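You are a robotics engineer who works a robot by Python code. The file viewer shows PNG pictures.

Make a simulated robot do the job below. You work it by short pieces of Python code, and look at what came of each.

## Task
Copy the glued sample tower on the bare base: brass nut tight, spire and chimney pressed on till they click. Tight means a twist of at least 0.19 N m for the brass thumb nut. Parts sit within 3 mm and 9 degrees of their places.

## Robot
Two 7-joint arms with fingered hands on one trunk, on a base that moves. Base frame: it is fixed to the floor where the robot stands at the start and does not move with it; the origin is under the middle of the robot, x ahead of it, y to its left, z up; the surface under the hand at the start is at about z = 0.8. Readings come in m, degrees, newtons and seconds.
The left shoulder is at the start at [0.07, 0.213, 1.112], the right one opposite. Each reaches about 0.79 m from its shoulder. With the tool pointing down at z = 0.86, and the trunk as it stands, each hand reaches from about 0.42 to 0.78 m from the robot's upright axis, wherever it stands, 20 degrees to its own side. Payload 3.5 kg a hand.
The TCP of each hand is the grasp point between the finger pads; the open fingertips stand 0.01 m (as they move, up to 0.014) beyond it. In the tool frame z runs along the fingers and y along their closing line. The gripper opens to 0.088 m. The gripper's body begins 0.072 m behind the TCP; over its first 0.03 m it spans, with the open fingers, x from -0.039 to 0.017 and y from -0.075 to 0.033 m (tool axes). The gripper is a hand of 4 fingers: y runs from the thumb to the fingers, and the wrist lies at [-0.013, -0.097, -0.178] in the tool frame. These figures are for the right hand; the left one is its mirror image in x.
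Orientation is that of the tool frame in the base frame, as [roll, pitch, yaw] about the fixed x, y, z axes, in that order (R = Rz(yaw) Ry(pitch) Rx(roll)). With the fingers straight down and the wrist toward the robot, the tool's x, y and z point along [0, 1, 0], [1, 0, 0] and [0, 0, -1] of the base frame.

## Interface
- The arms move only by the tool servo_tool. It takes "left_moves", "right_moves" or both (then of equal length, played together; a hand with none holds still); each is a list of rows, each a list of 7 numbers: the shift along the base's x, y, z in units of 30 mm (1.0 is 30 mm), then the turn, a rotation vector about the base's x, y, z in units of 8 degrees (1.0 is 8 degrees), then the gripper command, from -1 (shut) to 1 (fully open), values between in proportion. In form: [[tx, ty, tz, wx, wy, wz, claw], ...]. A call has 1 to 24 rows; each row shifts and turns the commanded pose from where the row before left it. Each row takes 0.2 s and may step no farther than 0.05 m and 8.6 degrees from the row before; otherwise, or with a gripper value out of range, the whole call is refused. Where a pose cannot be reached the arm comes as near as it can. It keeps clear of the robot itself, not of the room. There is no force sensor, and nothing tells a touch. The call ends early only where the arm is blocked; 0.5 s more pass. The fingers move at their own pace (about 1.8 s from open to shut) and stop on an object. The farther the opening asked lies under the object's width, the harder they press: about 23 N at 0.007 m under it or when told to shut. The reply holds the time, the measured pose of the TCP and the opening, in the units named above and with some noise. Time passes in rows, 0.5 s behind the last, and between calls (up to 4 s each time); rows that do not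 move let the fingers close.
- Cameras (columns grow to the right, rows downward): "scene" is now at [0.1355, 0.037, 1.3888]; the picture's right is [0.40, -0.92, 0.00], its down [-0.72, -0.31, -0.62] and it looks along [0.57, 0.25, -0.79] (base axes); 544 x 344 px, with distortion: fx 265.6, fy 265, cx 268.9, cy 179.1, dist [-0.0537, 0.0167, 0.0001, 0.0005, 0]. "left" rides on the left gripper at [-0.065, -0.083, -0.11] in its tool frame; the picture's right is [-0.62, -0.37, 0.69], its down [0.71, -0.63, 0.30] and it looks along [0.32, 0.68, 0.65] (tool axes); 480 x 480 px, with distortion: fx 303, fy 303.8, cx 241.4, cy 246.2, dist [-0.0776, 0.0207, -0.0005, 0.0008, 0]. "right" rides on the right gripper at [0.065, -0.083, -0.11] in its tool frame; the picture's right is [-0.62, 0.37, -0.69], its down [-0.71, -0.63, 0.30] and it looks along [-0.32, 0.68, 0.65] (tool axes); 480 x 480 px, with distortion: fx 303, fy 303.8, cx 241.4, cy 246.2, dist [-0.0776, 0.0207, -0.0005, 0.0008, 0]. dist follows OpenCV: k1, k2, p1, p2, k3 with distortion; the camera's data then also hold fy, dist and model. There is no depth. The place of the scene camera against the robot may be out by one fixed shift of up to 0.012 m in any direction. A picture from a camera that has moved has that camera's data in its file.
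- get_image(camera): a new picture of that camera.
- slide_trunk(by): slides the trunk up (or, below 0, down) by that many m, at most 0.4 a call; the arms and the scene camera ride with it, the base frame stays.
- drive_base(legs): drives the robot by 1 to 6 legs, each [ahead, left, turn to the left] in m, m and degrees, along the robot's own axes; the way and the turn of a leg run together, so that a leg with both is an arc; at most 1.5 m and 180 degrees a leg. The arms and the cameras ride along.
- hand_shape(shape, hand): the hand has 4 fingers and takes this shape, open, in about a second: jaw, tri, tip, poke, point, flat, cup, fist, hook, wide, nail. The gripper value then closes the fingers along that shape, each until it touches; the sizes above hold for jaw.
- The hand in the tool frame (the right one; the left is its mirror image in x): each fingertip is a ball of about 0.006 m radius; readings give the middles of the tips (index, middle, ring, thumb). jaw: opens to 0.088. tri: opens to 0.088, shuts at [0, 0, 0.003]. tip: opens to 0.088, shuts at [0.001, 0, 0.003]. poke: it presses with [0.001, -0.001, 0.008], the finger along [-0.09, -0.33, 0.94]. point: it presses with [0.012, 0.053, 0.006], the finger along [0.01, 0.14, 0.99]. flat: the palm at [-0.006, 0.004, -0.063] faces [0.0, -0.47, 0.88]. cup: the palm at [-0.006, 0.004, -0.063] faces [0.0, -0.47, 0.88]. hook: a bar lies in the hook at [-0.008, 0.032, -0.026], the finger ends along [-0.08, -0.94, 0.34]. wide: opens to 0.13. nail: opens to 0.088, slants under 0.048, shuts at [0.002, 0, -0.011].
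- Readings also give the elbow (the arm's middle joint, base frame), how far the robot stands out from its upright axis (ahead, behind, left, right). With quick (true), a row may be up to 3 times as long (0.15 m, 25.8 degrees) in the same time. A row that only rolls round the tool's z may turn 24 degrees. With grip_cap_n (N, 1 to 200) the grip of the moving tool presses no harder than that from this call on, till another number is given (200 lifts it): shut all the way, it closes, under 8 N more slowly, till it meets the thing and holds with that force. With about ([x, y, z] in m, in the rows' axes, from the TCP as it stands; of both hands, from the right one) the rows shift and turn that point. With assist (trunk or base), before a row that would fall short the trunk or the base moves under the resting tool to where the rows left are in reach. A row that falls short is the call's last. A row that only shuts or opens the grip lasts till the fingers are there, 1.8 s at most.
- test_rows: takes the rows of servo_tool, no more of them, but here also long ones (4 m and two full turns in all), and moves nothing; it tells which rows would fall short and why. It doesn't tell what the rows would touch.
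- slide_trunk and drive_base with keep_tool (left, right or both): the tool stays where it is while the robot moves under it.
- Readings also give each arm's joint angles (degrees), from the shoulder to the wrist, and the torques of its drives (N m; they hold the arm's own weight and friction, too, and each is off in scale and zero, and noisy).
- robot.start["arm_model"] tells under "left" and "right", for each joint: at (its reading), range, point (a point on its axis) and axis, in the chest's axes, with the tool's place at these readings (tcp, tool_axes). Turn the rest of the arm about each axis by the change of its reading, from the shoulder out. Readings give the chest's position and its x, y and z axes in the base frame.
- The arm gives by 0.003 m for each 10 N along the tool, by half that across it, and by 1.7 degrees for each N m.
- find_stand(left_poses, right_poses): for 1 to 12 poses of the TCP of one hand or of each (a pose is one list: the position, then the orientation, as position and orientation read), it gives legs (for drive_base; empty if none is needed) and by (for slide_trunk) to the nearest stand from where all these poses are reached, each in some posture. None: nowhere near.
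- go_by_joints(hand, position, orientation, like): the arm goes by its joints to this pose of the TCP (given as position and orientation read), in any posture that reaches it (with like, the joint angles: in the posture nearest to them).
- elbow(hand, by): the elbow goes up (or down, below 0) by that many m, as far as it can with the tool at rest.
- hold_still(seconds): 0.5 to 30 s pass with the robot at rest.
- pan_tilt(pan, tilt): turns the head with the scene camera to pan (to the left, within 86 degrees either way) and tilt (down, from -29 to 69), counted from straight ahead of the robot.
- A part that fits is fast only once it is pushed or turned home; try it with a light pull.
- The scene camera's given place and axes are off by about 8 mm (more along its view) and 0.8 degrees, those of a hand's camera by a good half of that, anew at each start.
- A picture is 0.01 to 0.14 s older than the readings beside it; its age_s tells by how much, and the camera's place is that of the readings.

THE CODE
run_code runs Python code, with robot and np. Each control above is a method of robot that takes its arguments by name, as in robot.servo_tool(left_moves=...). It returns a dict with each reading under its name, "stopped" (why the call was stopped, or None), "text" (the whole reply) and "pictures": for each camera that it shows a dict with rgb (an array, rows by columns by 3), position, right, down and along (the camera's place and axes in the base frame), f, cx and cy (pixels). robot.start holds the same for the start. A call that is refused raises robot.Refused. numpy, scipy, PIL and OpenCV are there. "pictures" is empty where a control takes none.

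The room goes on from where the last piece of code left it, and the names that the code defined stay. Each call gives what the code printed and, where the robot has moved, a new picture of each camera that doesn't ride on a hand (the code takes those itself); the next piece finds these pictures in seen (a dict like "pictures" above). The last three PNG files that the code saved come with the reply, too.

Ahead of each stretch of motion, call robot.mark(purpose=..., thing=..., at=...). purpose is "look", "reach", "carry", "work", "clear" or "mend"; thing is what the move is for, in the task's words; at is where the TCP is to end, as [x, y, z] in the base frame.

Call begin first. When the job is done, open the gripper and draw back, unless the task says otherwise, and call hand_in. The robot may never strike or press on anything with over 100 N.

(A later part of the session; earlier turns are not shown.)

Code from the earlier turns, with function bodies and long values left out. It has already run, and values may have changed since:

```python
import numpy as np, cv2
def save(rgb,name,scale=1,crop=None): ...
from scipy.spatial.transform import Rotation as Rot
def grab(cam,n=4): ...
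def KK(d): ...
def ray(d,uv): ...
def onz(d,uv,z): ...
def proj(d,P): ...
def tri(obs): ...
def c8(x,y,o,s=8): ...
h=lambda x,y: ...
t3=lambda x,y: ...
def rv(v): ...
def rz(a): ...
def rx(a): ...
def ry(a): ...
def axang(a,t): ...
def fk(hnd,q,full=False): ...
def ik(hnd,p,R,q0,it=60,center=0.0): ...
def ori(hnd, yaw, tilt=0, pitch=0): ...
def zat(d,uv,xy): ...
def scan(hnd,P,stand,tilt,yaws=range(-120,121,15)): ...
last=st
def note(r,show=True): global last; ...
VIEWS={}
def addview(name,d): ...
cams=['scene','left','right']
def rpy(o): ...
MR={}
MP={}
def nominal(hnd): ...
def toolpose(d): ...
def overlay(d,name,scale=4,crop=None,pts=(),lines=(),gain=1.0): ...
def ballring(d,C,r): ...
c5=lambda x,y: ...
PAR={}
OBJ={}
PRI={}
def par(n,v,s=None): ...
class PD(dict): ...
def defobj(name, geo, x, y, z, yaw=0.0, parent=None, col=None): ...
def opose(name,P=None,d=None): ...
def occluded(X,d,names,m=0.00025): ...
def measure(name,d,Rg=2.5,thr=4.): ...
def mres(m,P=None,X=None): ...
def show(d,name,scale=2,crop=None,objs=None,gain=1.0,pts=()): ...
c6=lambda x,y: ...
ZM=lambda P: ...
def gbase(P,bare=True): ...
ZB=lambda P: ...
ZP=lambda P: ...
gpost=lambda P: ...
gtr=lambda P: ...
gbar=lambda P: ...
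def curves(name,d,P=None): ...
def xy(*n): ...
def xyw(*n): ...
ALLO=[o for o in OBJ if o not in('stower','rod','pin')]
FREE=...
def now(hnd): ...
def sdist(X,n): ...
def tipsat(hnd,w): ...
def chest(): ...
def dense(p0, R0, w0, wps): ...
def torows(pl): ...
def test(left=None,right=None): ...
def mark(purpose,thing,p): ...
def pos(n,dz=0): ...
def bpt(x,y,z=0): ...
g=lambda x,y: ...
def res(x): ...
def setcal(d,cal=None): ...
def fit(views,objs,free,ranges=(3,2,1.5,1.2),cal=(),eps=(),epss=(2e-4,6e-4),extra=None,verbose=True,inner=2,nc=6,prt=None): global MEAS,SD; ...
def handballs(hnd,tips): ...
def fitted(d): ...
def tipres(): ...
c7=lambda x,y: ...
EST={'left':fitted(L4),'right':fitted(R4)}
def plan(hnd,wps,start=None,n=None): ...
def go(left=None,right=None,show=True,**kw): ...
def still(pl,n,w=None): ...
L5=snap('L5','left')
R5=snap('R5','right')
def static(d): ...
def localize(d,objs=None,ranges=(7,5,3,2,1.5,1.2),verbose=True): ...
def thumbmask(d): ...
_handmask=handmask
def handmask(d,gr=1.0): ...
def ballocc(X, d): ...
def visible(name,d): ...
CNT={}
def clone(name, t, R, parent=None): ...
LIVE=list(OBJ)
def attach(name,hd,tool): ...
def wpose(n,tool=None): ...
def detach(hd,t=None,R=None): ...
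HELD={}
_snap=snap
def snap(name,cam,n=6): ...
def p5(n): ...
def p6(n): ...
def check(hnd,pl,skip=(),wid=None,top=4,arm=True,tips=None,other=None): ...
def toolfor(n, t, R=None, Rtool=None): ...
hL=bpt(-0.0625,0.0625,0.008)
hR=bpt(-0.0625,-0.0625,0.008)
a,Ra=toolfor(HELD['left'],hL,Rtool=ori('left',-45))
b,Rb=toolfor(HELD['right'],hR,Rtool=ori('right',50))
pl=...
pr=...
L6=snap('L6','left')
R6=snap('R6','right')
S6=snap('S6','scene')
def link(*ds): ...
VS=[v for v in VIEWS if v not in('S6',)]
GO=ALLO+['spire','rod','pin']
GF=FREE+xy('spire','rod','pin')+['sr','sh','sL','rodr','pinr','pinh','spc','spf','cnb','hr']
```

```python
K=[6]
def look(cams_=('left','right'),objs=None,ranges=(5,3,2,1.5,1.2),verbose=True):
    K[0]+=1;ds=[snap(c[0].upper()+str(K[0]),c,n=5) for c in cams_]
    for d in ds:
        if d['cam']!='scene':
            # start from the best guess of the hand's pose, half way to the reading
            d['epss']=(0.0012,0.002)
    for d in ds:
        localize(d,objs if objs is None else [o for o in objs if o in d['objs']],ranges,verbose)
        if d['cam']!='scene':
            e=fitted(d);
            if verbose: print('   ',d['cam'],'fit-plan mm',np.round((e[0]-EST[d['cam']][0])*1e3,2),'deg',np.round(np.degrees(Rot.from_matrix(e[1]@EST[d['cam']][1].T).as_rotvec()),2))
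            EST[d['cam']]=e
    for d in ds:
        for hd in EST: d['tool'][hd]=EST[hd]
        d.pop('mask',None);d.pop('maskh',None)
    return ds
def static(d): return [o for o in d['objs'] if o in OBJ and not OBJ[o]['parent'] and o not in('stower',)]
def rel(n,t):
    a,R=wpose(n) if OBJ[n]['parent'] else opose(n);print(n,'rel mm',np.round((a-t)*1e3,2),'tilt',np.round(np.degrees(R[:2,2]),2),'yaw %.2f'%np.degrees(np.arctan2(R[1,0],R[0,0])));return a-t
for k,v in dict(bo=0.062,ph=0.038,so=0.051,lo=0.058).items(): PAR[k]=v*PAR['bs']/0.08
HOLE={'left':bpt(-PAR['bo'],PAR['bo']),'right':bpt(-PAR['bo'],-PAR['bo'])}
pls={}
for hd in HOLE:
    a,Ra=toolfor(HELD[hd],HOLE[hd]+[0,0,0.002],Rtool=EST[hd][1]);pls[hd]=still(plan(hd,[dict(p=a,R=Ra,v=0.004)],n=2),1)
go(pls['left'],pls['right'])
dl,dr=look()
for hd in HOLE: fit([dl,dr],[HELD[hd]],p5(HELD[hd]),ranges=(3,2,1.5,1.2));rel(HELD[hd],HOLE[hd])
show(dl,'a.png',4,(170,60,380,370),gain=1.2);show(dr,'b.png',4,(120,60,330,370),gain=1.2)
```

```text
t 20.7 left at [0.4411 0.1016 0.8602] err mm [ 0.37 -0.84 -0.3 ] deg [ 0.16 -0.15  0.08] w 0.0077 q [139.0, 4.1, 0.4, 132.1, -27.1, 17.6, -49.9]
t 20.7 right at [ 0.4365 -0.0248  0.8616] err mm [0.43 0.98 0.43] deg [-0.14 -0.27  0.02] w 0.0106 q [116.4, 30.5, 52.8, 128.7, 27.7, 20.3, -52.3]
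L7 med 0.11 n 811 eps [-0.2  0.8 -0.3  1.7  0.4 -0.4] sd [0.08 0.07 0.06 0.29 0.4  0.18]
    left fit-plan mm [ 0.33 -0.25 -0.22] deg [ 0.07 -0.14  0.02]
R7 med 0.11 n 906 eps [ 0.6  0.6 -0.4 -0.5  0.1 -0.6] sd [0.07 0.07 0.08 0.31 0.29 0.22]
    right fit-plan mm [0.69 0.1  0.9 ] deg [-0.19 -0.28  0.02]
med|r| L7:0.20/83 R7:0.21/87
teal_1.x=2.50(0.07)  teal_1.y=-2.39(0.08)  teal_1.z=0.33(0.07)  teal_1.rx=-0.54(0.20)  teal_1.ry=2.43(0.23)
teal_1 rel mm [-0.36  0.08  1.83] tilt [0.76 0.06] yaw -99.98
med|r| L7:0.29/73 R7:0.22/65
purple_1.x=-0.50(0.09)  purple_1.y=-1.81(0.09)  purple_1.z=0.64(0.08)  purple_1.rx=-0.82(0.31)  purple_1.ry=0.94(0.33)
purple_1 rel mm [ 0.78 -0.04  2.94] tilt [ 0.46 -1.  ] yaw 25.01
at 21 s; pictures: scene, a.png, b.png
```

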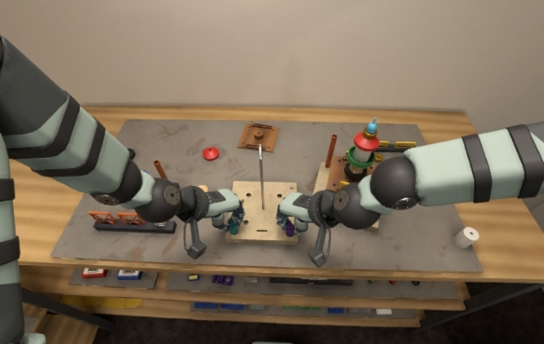

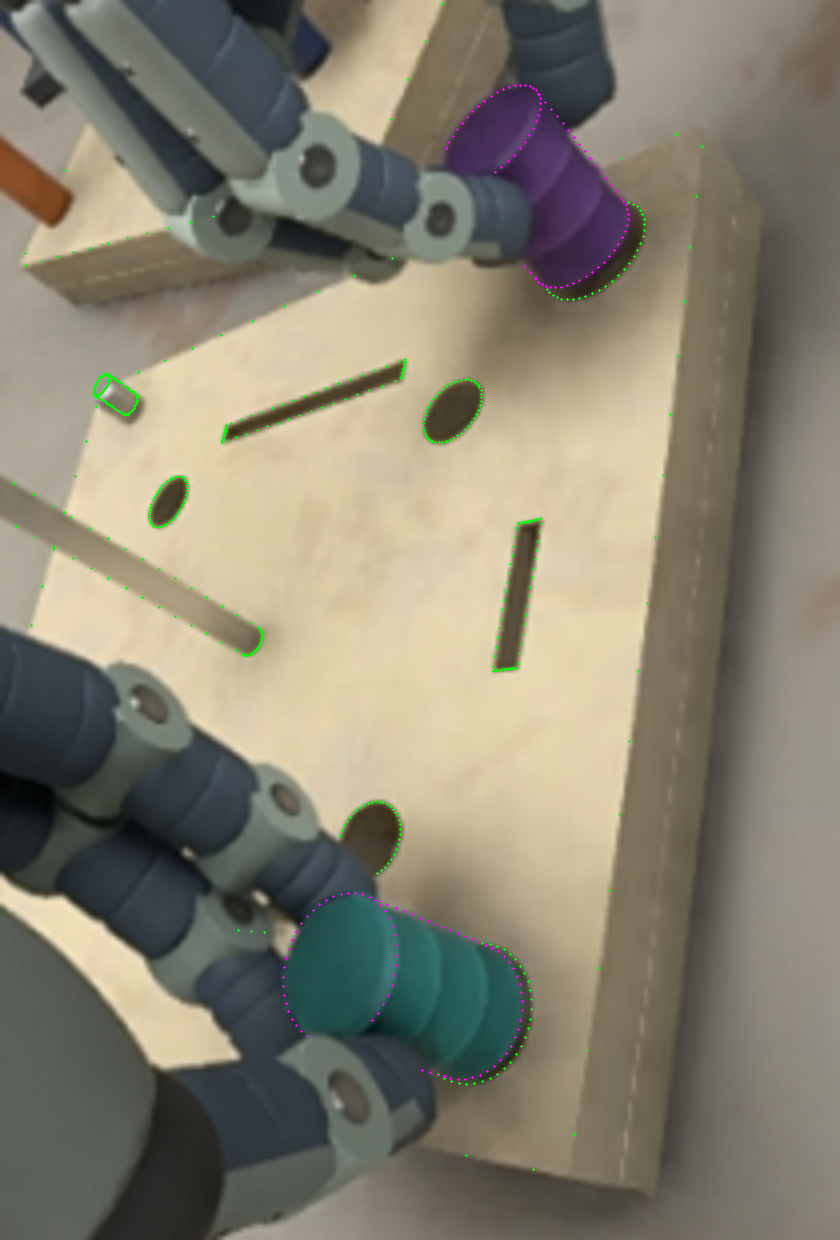

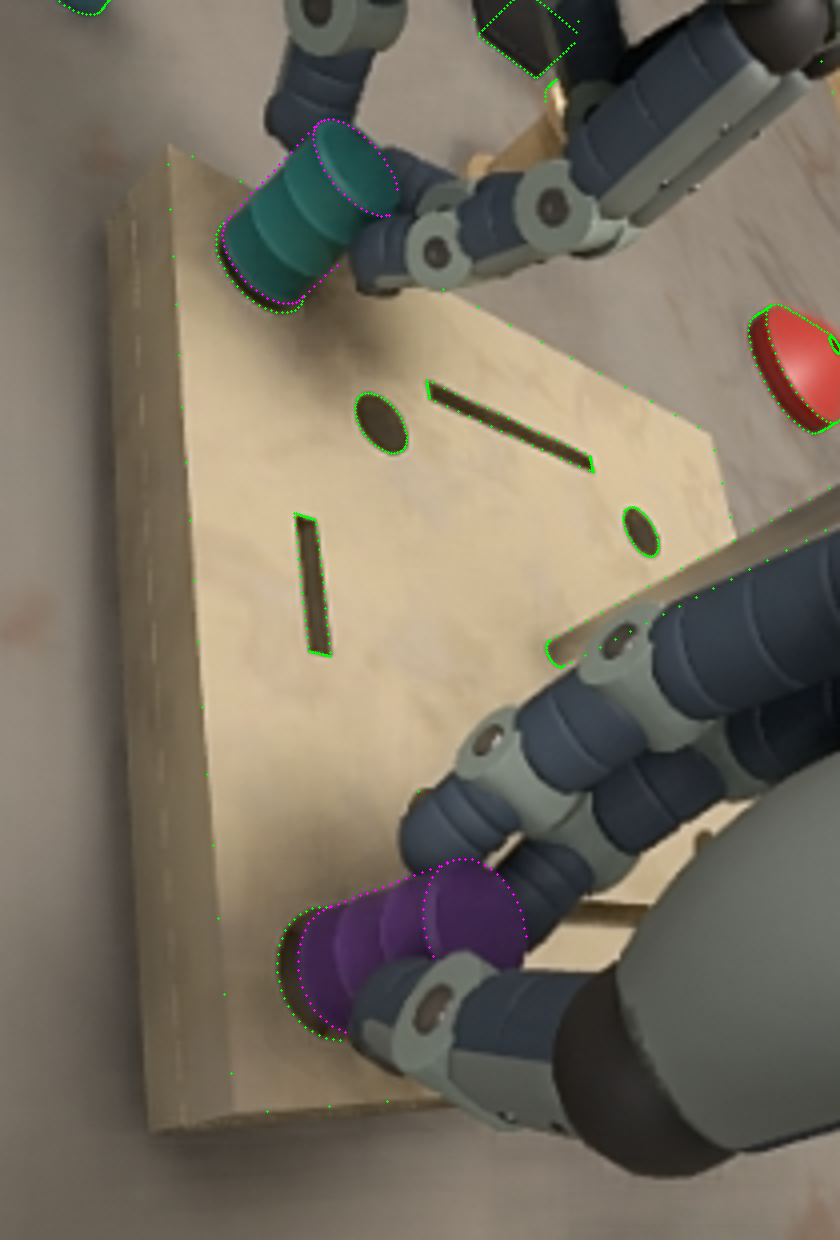

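```python
ts,Rs_=opose('sbase');Rs_=Rs_@rz(90)
def spt(x,y,z=0): return ts+Rs_@np.array([x,y,z])
SAMP=[]
def sdef(n,geo,x,y,z,yaw=0):
    p=spt(x,y,z);defobj(n,geo,p[0],p[1],p[2],np.arctan2(Rs_[1,0],Rs_[0,0])+np.radians(yaw));SAMP.append(n)
sdef('s_teal',gbar,-.062,.062,-0.011);sdef('s_purple',gbar,-.062,-.062,-0.011)
sdef('s_lad',OBJ['lad']['geo'],-.058,0,-0.014);sdef('s_tr',gtr,0,.051,-0.014,90)
par('rl',0.024);par('rH',0.028);par('rt',0.002);par('dsl',0.029);par('dsw',0.0055);par('dsh',0.012);par('dsi',0.0024);par('dsil',0.0245)
def gdeck(P):
    g=[('box',-P['ds'],P['ds'],-P['ds'],P['ds'],0,P['dt']),('rev',0,0,[(P['hubr'],P['dt']),(P['hubr'],P['hubh'])]),('circ',0,0,P['hubh'],P['hr'])]+[('circ',a*P['ph'],b*P['ph'],P['dt'],P['dhr']) for a in(1,-1) for b in(1,-1)]
    for a in(1,-1): g+=[('boxtop',a*P['dro']-P['dsw'],a*P['dro']+P['dsw'],-P['dsl'],P['dsl'],P['dt'],P['dsh']),('rect',a*P['dro']-P['dsi'],a*P['dro']+P['dsi'],-P['dsil'],P['dsil'],P['dsh'])]
    return g
OBJ['deck']['geo']=gdeck;PAR['dro']=0.045;PAR['dsh']=0.010
grail=lambda P:[('box',-P['rt'],P['rt'],-P['rl'],P['rl'],0,P['rH'])]
sdef('s_deck',gdeck,0,0,0.058,90)
for a in(1,-1):
    for b in(1,-1): sdef('s_p%d%d'%(a,b),gpost,a*.038,b*.038,-0.014)
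sdef('s_rail1',grail,0,.045,0.062,90);sdef('s_rail2',grail,0,-.045,0.062,90)
z=0.078
for n,hh in[('gear',0.009),('spool',0.034),('dish',0.003),('white',0.04),('cone',0.02),('nut',0.012),('spire',0)]: sdef('s_'+n,OBJ[n]['geo'],0,0,z);z+=hh
sdef('s_chim',OBJ['chim']['geo'],0.065,-0.07,0)
SV=['R0','R1','R2','R4','R5','R6','S0','S1','S2','L6']
for v in SV:
    d=VIEWS[v];d['objs']=[o for o in d['objs'] if o!='stower']+SAMP
show('R2','a.png',4,(60,0,300,200),gain=1.3);show('R0','b.png',4,(0,150,160,400),gain=1.3);show('R1','c.png',4,(0,150,300,480),gain=1.3)
```

```text
at 21 s; pictures: a.png, b.png, c.png
```

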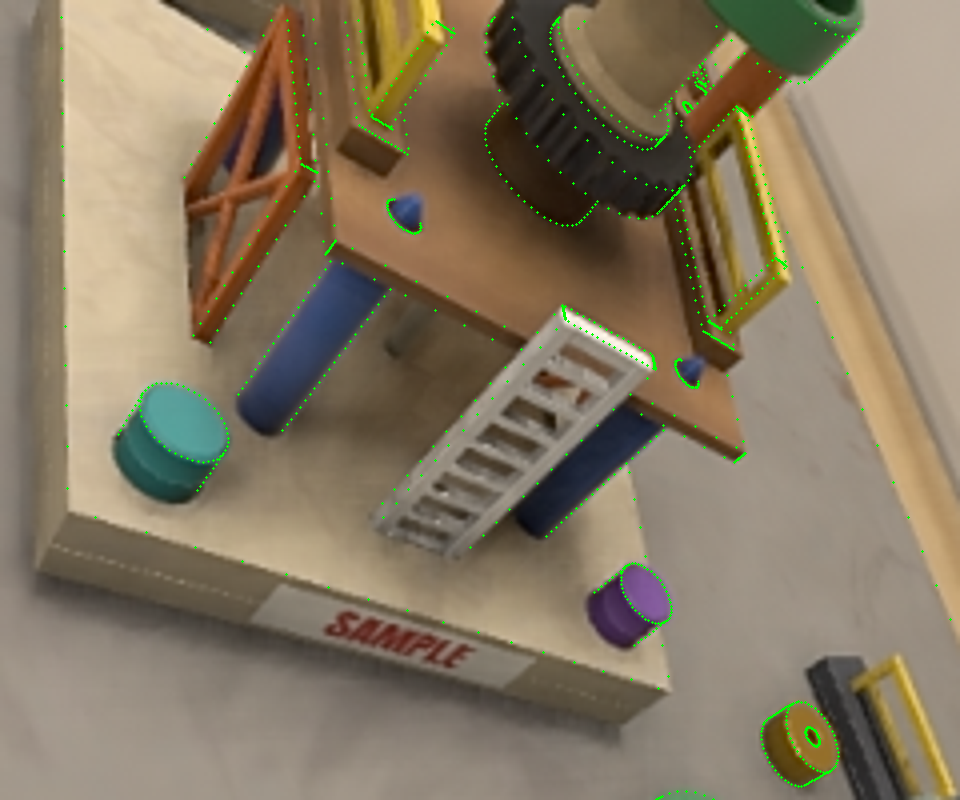

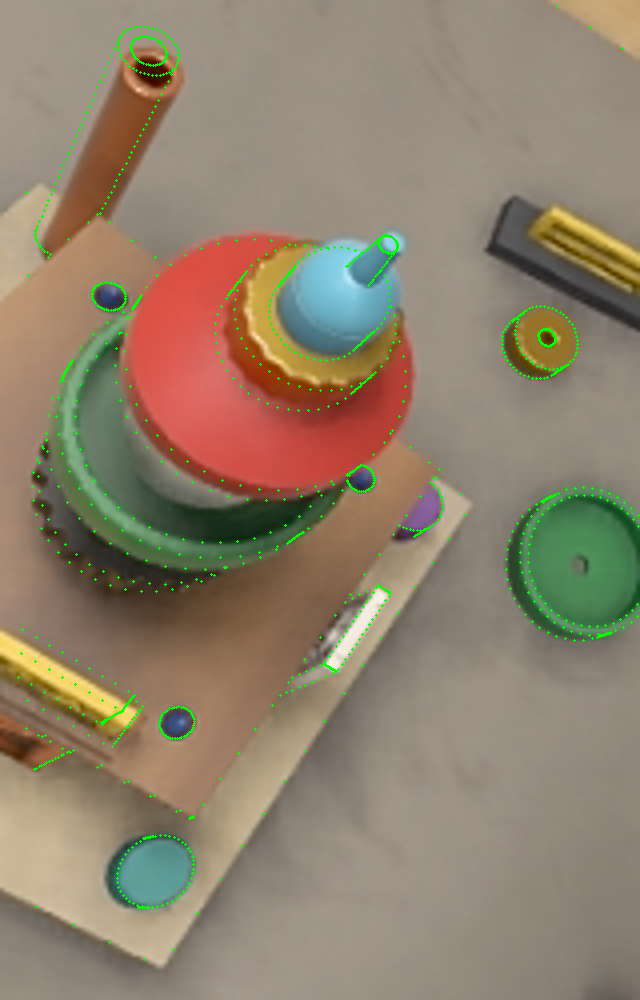

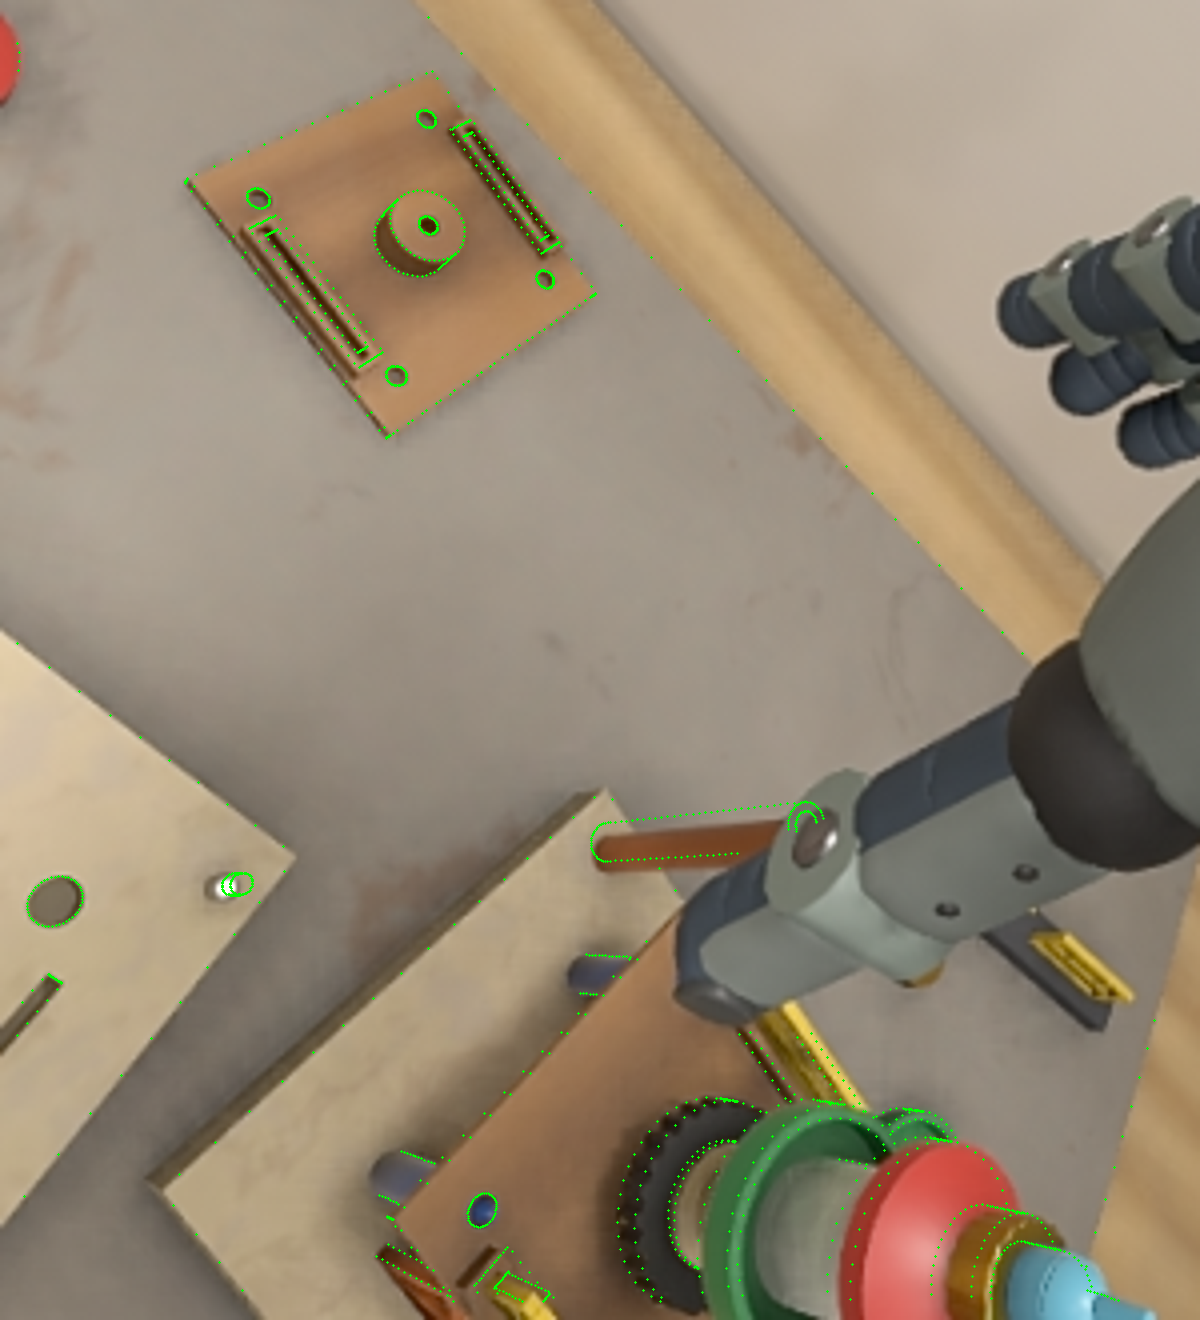

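```python
PAR['dro']=0.047;PAR['rH']=0.027;PAR['dsw']=0.005
for n,yy in(('s_rail1',.047),('s_rail2',-.047)): PAR[n+'.x'],PAR[n+'.y']=spt(0,yy)[:2]
PAR['s_chim.x'],PAR['s_chim.y']=spt(0.062,-0.069)[:2];PAR['pin.x'],PAR['pin.y']=bpt(0.062,-0.069)[:2]
PAR['s_tr.z']-=0.002
for n in('s_cone','s_nut','s_spire','s_white','s_dish'): PAR[n+'.z']+=0.001
SF=[n+k for n in SAMP for k in('.x','.y')]+[n+'.z' for n in SAMP if n[:3]!='s_p' or n=='s_purple']+['dro','dsw','dsl','dsh','dsi','dsil','dt','dhr','rl','rH','rt','s_deck.yaw','s_tr.yaw','s_rail1.yaw','s_rail2.yaw','s_lad.yaw']+xy('pin')+['pinh','pinr']
fit(SV+['L0','L1','L7'],SAMP+['deck','pin'],SF,ranges=(4,3,2,1.5,1.2),prt=SF[-20:])
for n in SAMP: print(n,np.round(Rs_.T@(opose(n)[0]-ts)*1e3,1))
tb,Rb_=opose('base');print('pin',Rb_.T@(opose('pin')[0]-tb))
pls={}
for hd in HOLE:
    a,Ra=toolfor(HELD[hd],HOLE[hd]+[0,0,0.0008],Rtool=EST[hd][1]);Ra=EST[hd][1];a=HOLE[hd]+[0,0,0.0008]-Ra@opose(HELD[hd])[0]
    pls[hd]=[(EST[hd][0],EST[hd][1],0.0)]+[(a+[0,0,dz],Ra,0.0) for dz in(0,-0.0015,-0.004,-0.0068)]
mark('carry','teal and purple barrels',pls['left'][-1][0])
go(pls['left'],pls['right'])
dl,dr=look()
for hd in HOLE: fit([dl,dr],[HELD[hd]],p5(HELD[hd]),ranges=(3,2,1.5,1.2));rel(HELD[hd],HOLE[hd])
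show(dl,'a.png',4,(170,60,380,370),gain=1.2);show(dr,'b.png',4,(120,60,330,370),gain=1.2)
```

```text
med|r| R0:0.22/1061 R1:0.16/1495 R2:0.14/1046 R4:0.15/381 R5:0.15/185 R6:0.23/234 S0:0.23/2393 S1:0.24/2452 S2:0.23/2464 L6:0.18/379 L0:0.19/834 L1:0.18/352 L7:0.17/106
dro=46.83(0.04)  dsw=5.47(0.05)  dsl=30.88(0.08)  dsh=10.81(0.04)  dsi=2.13(0.05)  dsil=27.54(0.11)  dt=3.88(0.05)  dhr=3.52(0.05)  rl=26.89(0.07)  rH=26.91(5.77)  rt=1.92(0.04)  s_deck.yaw=165.06(0.04)  s_tr.yaw=164.98(0.11)  s_rail1.yaw=165.60(0.20)  s_rail2.yaw=164.68(0.22)  s_lad.yaw=75.93(0.22)  pin.x=560.67(0.12)  pin.y=-30.66(0.11)  pinh=9.39(0.17)  pinr=3.56(0.06)
s_teal [-62.2  62.1 -10.9]
s_purple [-61.9 -61.7 -10.9]
s_lad [-57.9   0.  -14.6]
s_tr [  0.1  50.8 -15.2]
s_deck [-0.   0.1 58.1]
s_p11 [ 37.9  37.5 -14. ]
s_p1-1 [ 37.8 -37.7 -14. ]
s_p-11 [-30.6  33.9 -14. ]
s_p-1-1 [-40.1 -35.6 -14. ]
s_rail1 [-0.  47.  61.7]
s_rail2 [  0.  -46.8  62.1]
s_gear [ 0.  -0.1 78.8]
s_spool [-0.1  0.1 88.3]
s_dish [ -0.1   0.3 122.3]
s_white [ -0.2  -0.3 125. ]
s_cone [ -0.3   0.1 167.3]
s_nut [ -0.4  -0.1 187.3]
s_spire [ -0.3   0.1 199.6]
s_chim [ 61.7 -68.   -2.7]
pin [ 0.0619 -0.0679  0.    ]
t 22.0 left at [0.4405 0.1    0.8536] err mm [-1.01 -2.06  1.12] deg [-0.04 -0.03  0.01] w 0.0075 q [137.2, 4.3, 0.4, 131.7, -27.3, 18.8, -50.9]
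t 22.0 right at [ 0.4351 -0.0233  0.8531] err mm [-0.93  2.35 -0.04] deg [-0.01 -0.05  0.06] w 0.0105 q [114.9, 29.8, 52.2, 128.3, 26.9, 21.7, -53.0]
L8 med 0.10 n 766 eps [ 0.2  2.3  0.2 -0.3  0.6  1.7] sd [0.09 0.07 0.06 0.31 0.43 0.19]
    left fit-plan mm [-0.91  0.04 -0.02] deg [ 0.04 -0.02 -0.05]
R8 med 0.11 n 806 eps [ 0.7  0.9  0.  -1.3 -0.3  0.7] sd [0.07 0.07 0.08 0.31 0.3  0.24]
    right fit-plan mm [-0.34  1.22  0.01] deg [-0.03 -0.01 -0.01]
med|r| L8:0.28/55 R8:0.24/55
teal_1.x=2.03(0.17)  teal_1.y=-1.41(0.16)  teal_1.z=0.56(0.09)  teal_1.rx=1.64(0.37)  teal_1.ry=4.41(0.41)
teal_1 rel mm [ 0.15  0.36 -5.82] tilt [-1.74 -1.56] yaw -99.96
med|r| L8:0.18/45 R8:0.21/41
purple_1.x=0.12(0.18)  purple_1.y=-2.86(0.17)  purple_1.z=0.69(0.09)  purple_1.rx=-3.27(0.45)  purple_1.ry=-0.52(0.49)
purple_1 rel mm [ 0.66  0.52 -5.96] tilt [-1.9   0.65] yaw 24.97
at 22 s; pictures: scene, a.png, b.png
```

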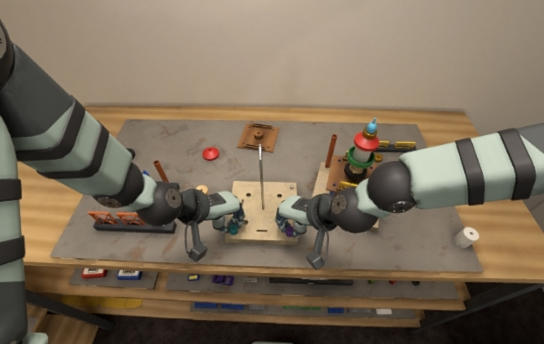

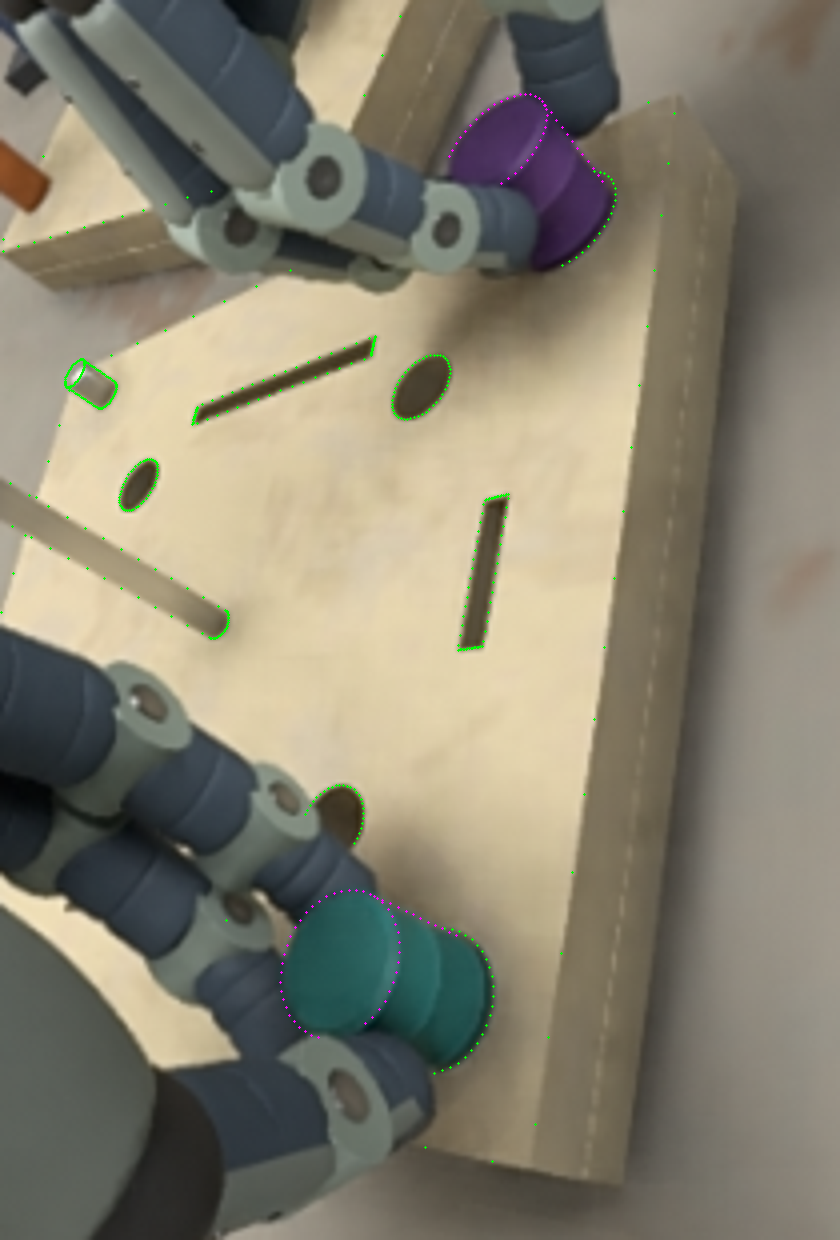

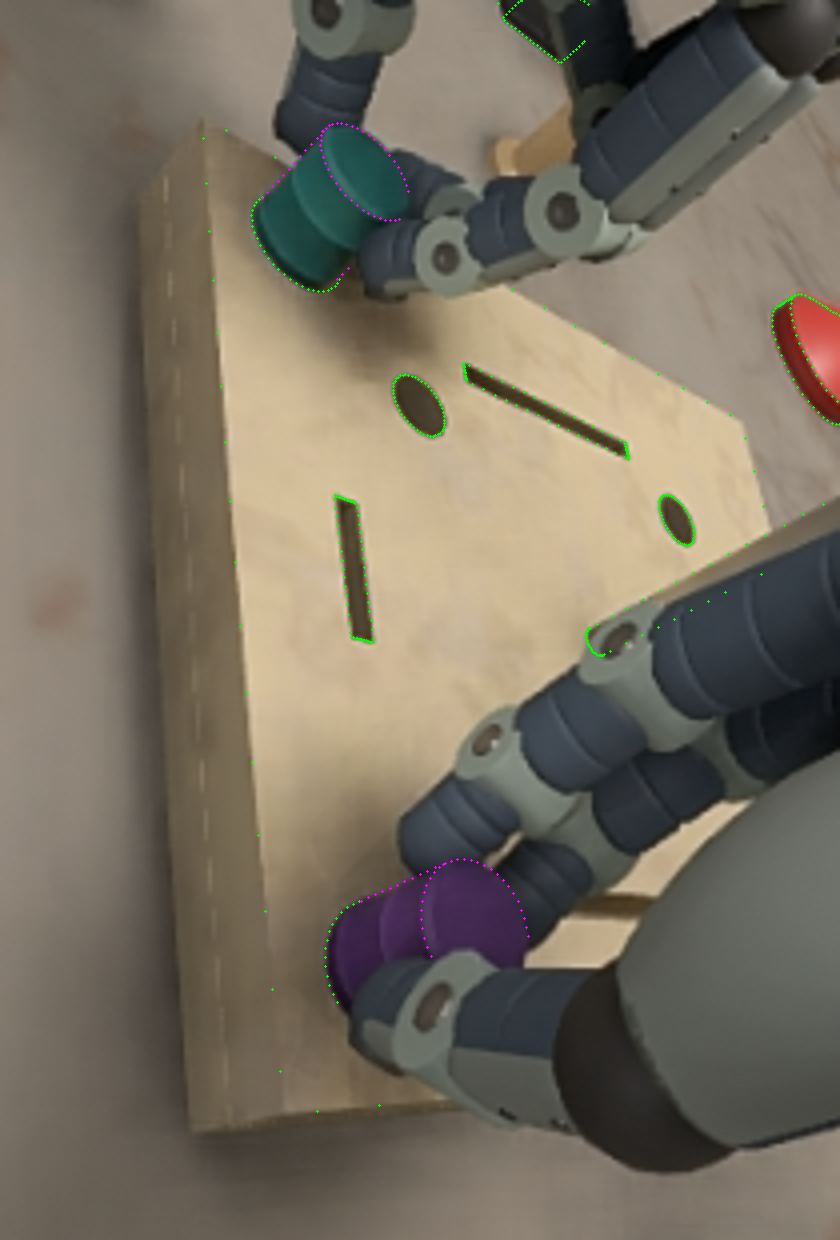

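```python
pls={}
for hd in HOLE:
    dz=HOLE[hd][2]-0.0108-wpose(HELD[hd])[0][2];c=np.array([0.0005,0.0,0]) if hd=='left' else np.array([0.0,-0.0006,0])
    pls[hd]=still([(EST[hd][0],EST[hd][1],0.0)]+[(EST[hd][0]+c+[0,0,dz*u],EST[hd][1],0.0) for u in(0.6,1,1)],1,0.032)
go(pls['left'],pls['right'])
for hd in HOLE: detach(hd,HOLE[hd]+[0,0,-0.011],np.eye(3))
def clr(hnd,p,R,w,skip=(),objs=None):
    B=handballs(hnd,tipsat(hnd,w));X=p+B[:,:3]@R.T;out=[]
    for n in (LIVE if objs is None else objs):
        if n in skip or OBJ[n]['parent']: continue
        dd=(X[:,2]-PAR['zm'] if n=='mat' else sdist(X,n))-B[:,3];out.append((round(float(dd.min())*1e3),n,int(dd.argmin())))
    cp,cR=chest();q,e,m=ik(hnd,cR.T@(p-cp),cR.T@R,last[hnd+'_joint angles'],30,0.3)
    return sorted(out)[:2],(int(m) if e<0.002 else None)
for nm,(a,b) in dict(FR=(1,-1),NR=(-1,-1),FL=(1,1),NL=(-1,1)).items():
    print(nm,[(y,clr('left',bpt(a*.038,b*.038,0.03),ori('left',y),0.026,objs=['rod','stower'])[0][0][0],clr('left',bpt(a*.038,b*.038,0.03),ori('left',y),0.026,objs=['rod'])[1]) for y in range(-135,46,15)])
for n in('p1','p2','p3','p4'): print(n,[(y,)+clr('left',pos(n,0.047),ori('left',y),0.028,skip=('mat','rack1')+('p1','p2','p3','p4')[:int(n[1])])[0][0][:2] for y in range(-90,31,15)])
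print(PAR['zp'],PAR['pL'],PAR['rh'])
dl,dr=look()
show(dl,'a.png',4,(170,60,380,370),gain=1.2);show('L4','b.png',6,(60,350,220,480))
```

```text
t 24.1 left at [0.4413 0.1023 0.8484] err mm [0.26 0.17 0.88] deg [ 0.01 -0.    0.05] w 0.0322 q [136.1, 4.4, 0.3, 131.4, -27.5, 19.3, -51.4]
t 24.1 right at [ 0.4349 -0.0241  0.8463] err mm [-0.78  0.91 -2.02] deg [-0.04 -0.06  0.12] w 0.0308 q [114.0, 29.8, 51.8, 127.9, 26.2, 22.3, -53.9]
FR [(-135, 31, 19), (-120, 29, 20), (-105, 24, 22), (-90, 15, 23), (-75, 3, 24), (-60, -10, 25), (-45, -24, 25), (-30, -35, 24), (-15, -22, 22), (0, -8, 18), (15, 3, 13), (30, 9, 7), (45, 11, 1)]
NR [(-135, -24, 18), (-120, -35, 21), (-105, -22, 24), (-90, -8, 26), (-75, 3, 27), (-60, 9, 25), (-45, 12, 22), (-30, 10, 20), (-15, 7, 21), (0, 7, 17), (15, 13, 11), (30, 12, 5), (45, 14, 0)]
FL [(-135, 14, 26), (-120, 13, 27), (-105, 16, 28), (-90, 21, 29), (-75, 26, 29), (-60, 30, 29), (-45, 31, 28), (-30, 29, 28), (-15, 24, 26), (0, 15, 24), (15, 3, 21), (30, -10, 16), (45, -24, 11)]
NL [(-135, 12, 23), (-120, 10, 26), (-105, 7, 28), (-90, 7, 30), (-75, 13, 27), (-60, 12, 21), (-45, 14, 16), (-30, 13, 13), (-15, 16, 12), (0, 21, 14), (15, 26, 17), (30, 30, 15), (45, 32, 10)]
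p1 [(-90, 0, 'p2'), (-75, -3, 'p2'), (-60, 1, 'p2'), (-45, 9, 'p2'), (-30, 17, 'p2'), (-15, 23, 'p2'), (0, 28, 'p2'), (15, 28, 'p2'), (30, 21, 'p2')]
p2 [(-90, 0, 'p3'), (-75, -3, 'p3'), (-60, 2, 'p3'), (-45, 9, 'p3'), (-30, 17, 'p3'), (-15, 23, 'p3'), (0, 28, 'p3'), (15, 28, 'p3'), (30, 21, 'p3')]
p3 [(-90, 0, 'p4'), (-75, -3, 'p4'), (-60, 2, 'p4'), (-45, 9, 'p4'), (-30, 17, 'p4'), (-15, 23, 'p4'), (0, 28, 'p4'), (15, 28, 'p4'), (30, 21, 'p4')]
p4 [(-90, -1, 'chim'), (-75, -3, 'chim'), (-60, 1, 'chim'), (-45, 7, 'chim'), (-30, 11, 'chim'), (-15, 16, 'chim'), (0, 20, 'chim'), (15, 19, 'chim'), (30, 13, 'chim')]
0.001 0.07210188651276128 0.019370034524877962
L9 med 0.14 n 862 eps [ 0.6  0.8 -0.5  0.4  1.7 -0.5] sd [0.08 0.06 0.05 0.29 0.41 0.17]
    left fit-plan mm [-0.64  0.79  0.32] deg [-0.02  0.09  0.01]
R9 med 0.14 n 935 eps [ 1.7 -0.2 -0.4 -0.1 -0.6  1.9] sd [0.06 0.07 0.08 0.31 0.28 0.23]
    right fit-plan mm [ 0.    0.71 -0.58] deg [0.02 0.01 0.05]
at 24 s; pictures: scene, a.png, b.png
```

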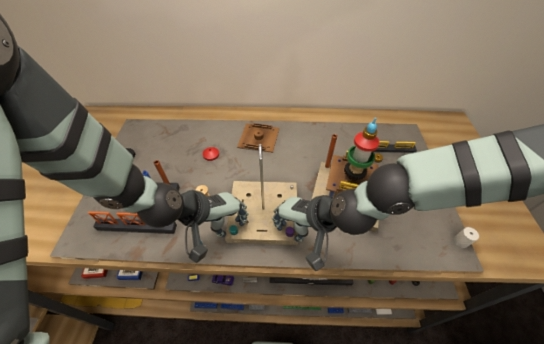

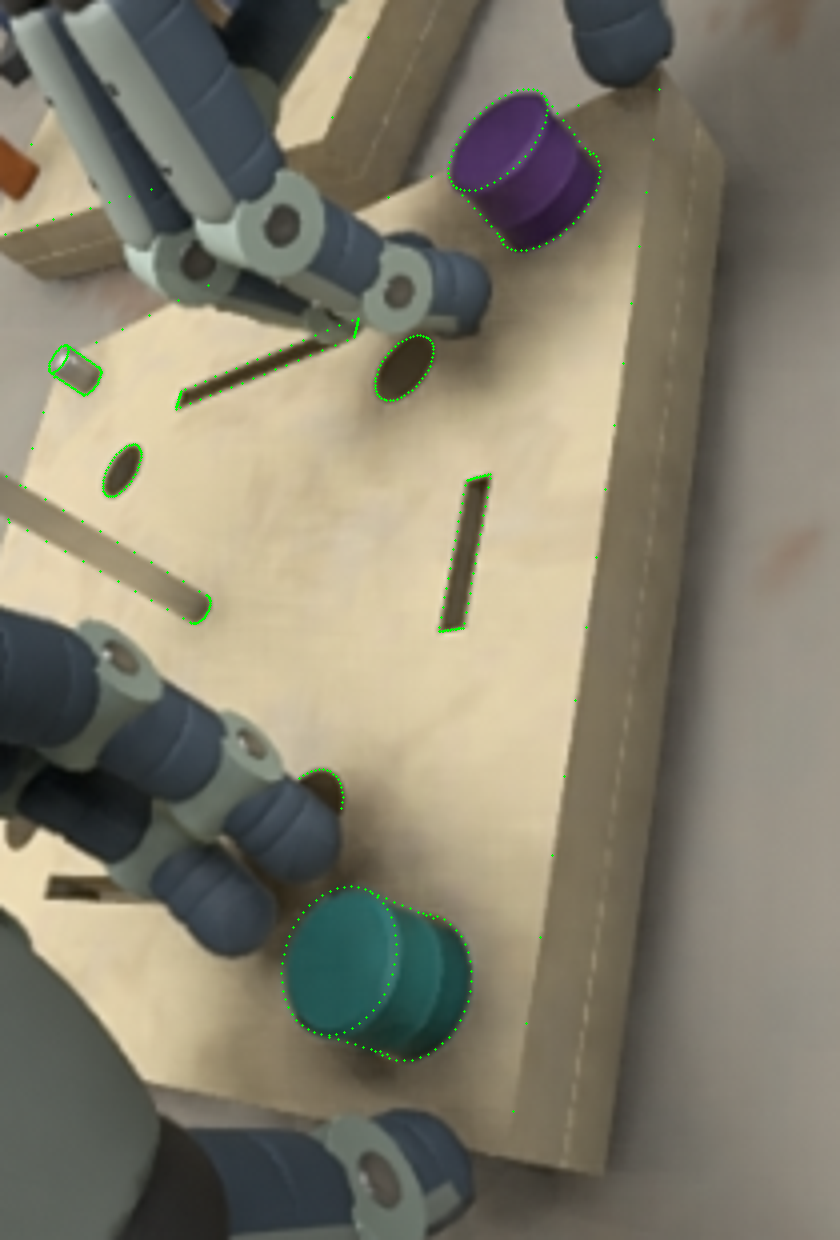

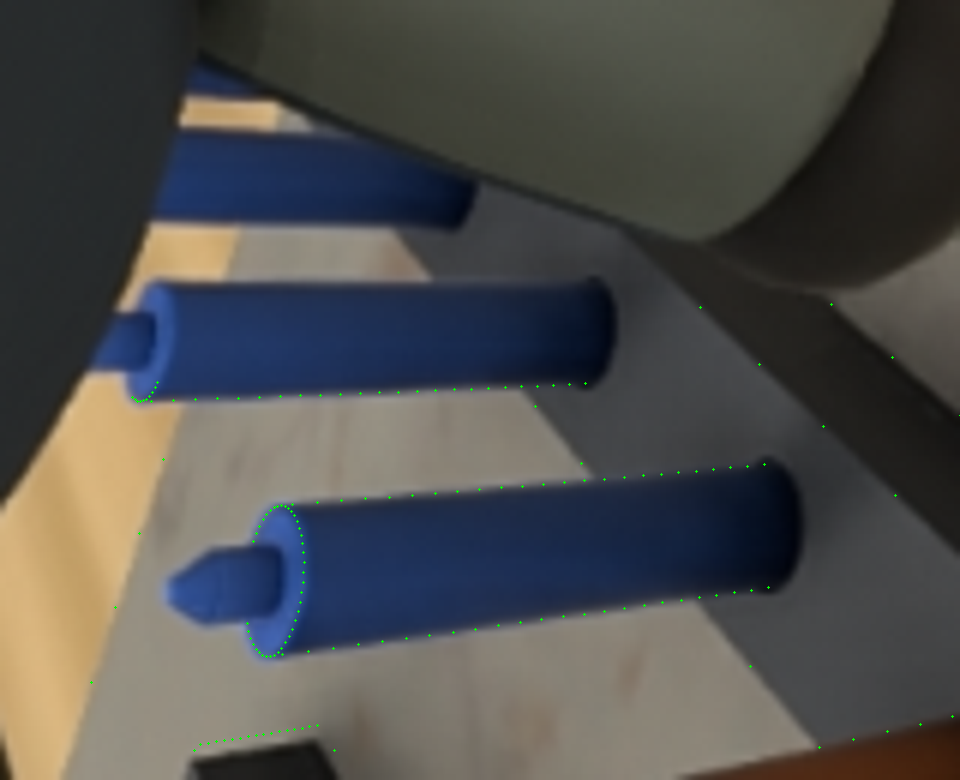

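```python
dz=0.004-PAR['zp'];PAR['zp']=0.004
for k in('pL','cL','tL','lL'): PAR[k]-=dz
for n in SAMP:
    if n in('s_lad','s_tr','s_chim') or (n[:3]=='s_p' and n!='s_purple'): PAR[n+'.z']+=dz
gpost=lambda P:[('rev',0,0,[(P['pr'],0),(P['pr'],0.023),(P['pr'],0.046),(P['pr'],P['pL'])],(1,2)),('rev',0,0,[(0.0029,P['pL']),(0.0029,P['pL']+0.007),(0.0008,P['pL']+0.011)],(1,2))]
for n in OBJ:
    if n in('p1','p2','p3','p4') or (n[:3]=='s_p' and n!='s_purple'): OBJ[n]['geo']=gpost
GZ=0.043
e=EST['left'][0];g=pos('p1',GZ)
pl=plan('left',[dict(p=e+[0,0,0.05],v=0.025,r=0.03),dict(p=[0.50,0.22,0.95],R=ori('left',-20),r=0.05),dict(p=g+[-0.01,-0.01,0.09],R=ori('left',0),r=0.04,w=0.03),dict(p=g+[0,0,0.052],v=0.025)])
e=EST['right'][0];PARK=(np.array([0.42,-0.14,0.89]),ori('right',45))
pr=plan('right',[dict(p=e+[0,0,0.04],v=0.02,r=0.02),dict(p=PARK[0],R=PARK[1],v=0.03)])
check('left',pl,other=pr,top=6);check('right',pr,other=pl,top=6);test(pl,pr)
mark('reach','first blue post',g)
go(pl,pr)
dl,dr=look()
show(dl,'a.png',2.5,gain=1.2);show(dr,'b.png',2.5,gain=1.2)
```

```text
left rows 14 margin 11 err 0.0000 [('teal_2', 7.2, 0, 21), ('base', 7.6, 0, 10), ('p1', 18.2, 13, 21), ('chim', 20.6, 7, 21), ('mat', 31.1, 0, 10), ('p2', 34.6, 13, 21)]
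right rows 7 margin 6 err 0.0000 [('base', 5.9, 0, 10), ('purple_2', 8.7, 0, 32), ('mat', 29.7, 0, 10), ('stower', 40.3, 6, 35), ('rod', 45.2, 0, 26), ('OTHER', 58.3, 0, 15)]
left every row is in reach
left fingertips at the last pose, as now bent (base frame): [[0.364, 0.631, 0.908], [0.359, 0.644, 0.908], [0.328, 0.646, 0.958], [0.32, 0.62, 0.908]]
right every row is in reach
right fingertips at the last pose, as now bent (base frame): [[0.442, 0.053, 0.888], [0.456, 0.047, 0.888], [0.458, 0.016, 0.938], [0.432, 0.008, 0.888]]
t 27.4 left at [0.5533 0.4524 0.909 ] err mm [-1.89  1.55 -1.83] deg [-0.04  0.14  0.02] w 0.0305 q [142.8, 28.6, -27.6, 96.2, -19.5, -7.9, -31.6]
t 27.4 right at [ 0.4215 -0.1412  0.8884] err mm [ 1.52 -1.23 -1.59] deg [-0.02 -0.01 -0.16] w 0.0313 q [129.9, 55.5, 44.8, 138.8, 35.2, 12.9, -60.9]
L10 med 0.26 n 855 eps [ 0.2  1.2 -0.1  2.4  0.5 -2.3] sd [0.08 0.07 0.05 0.32 0.37 0.41]
    left fit-plan mm [-2.57  1.89 -2.32] deg [-0.2   0.04  0.  ]
R10 med 0.15 n 1933 eps [ 0.2  0.1 -1.7 -0.7  0.5 -0.2] sd [0.07 0.08 0.06 0.22 0.21 0.14]
    right fit-plan mm [ 0.54 -1.9  -0.35] deg [-0.05 -0.03 -0.18]
at 27 s; pictures: scene, a.png, b.png
```

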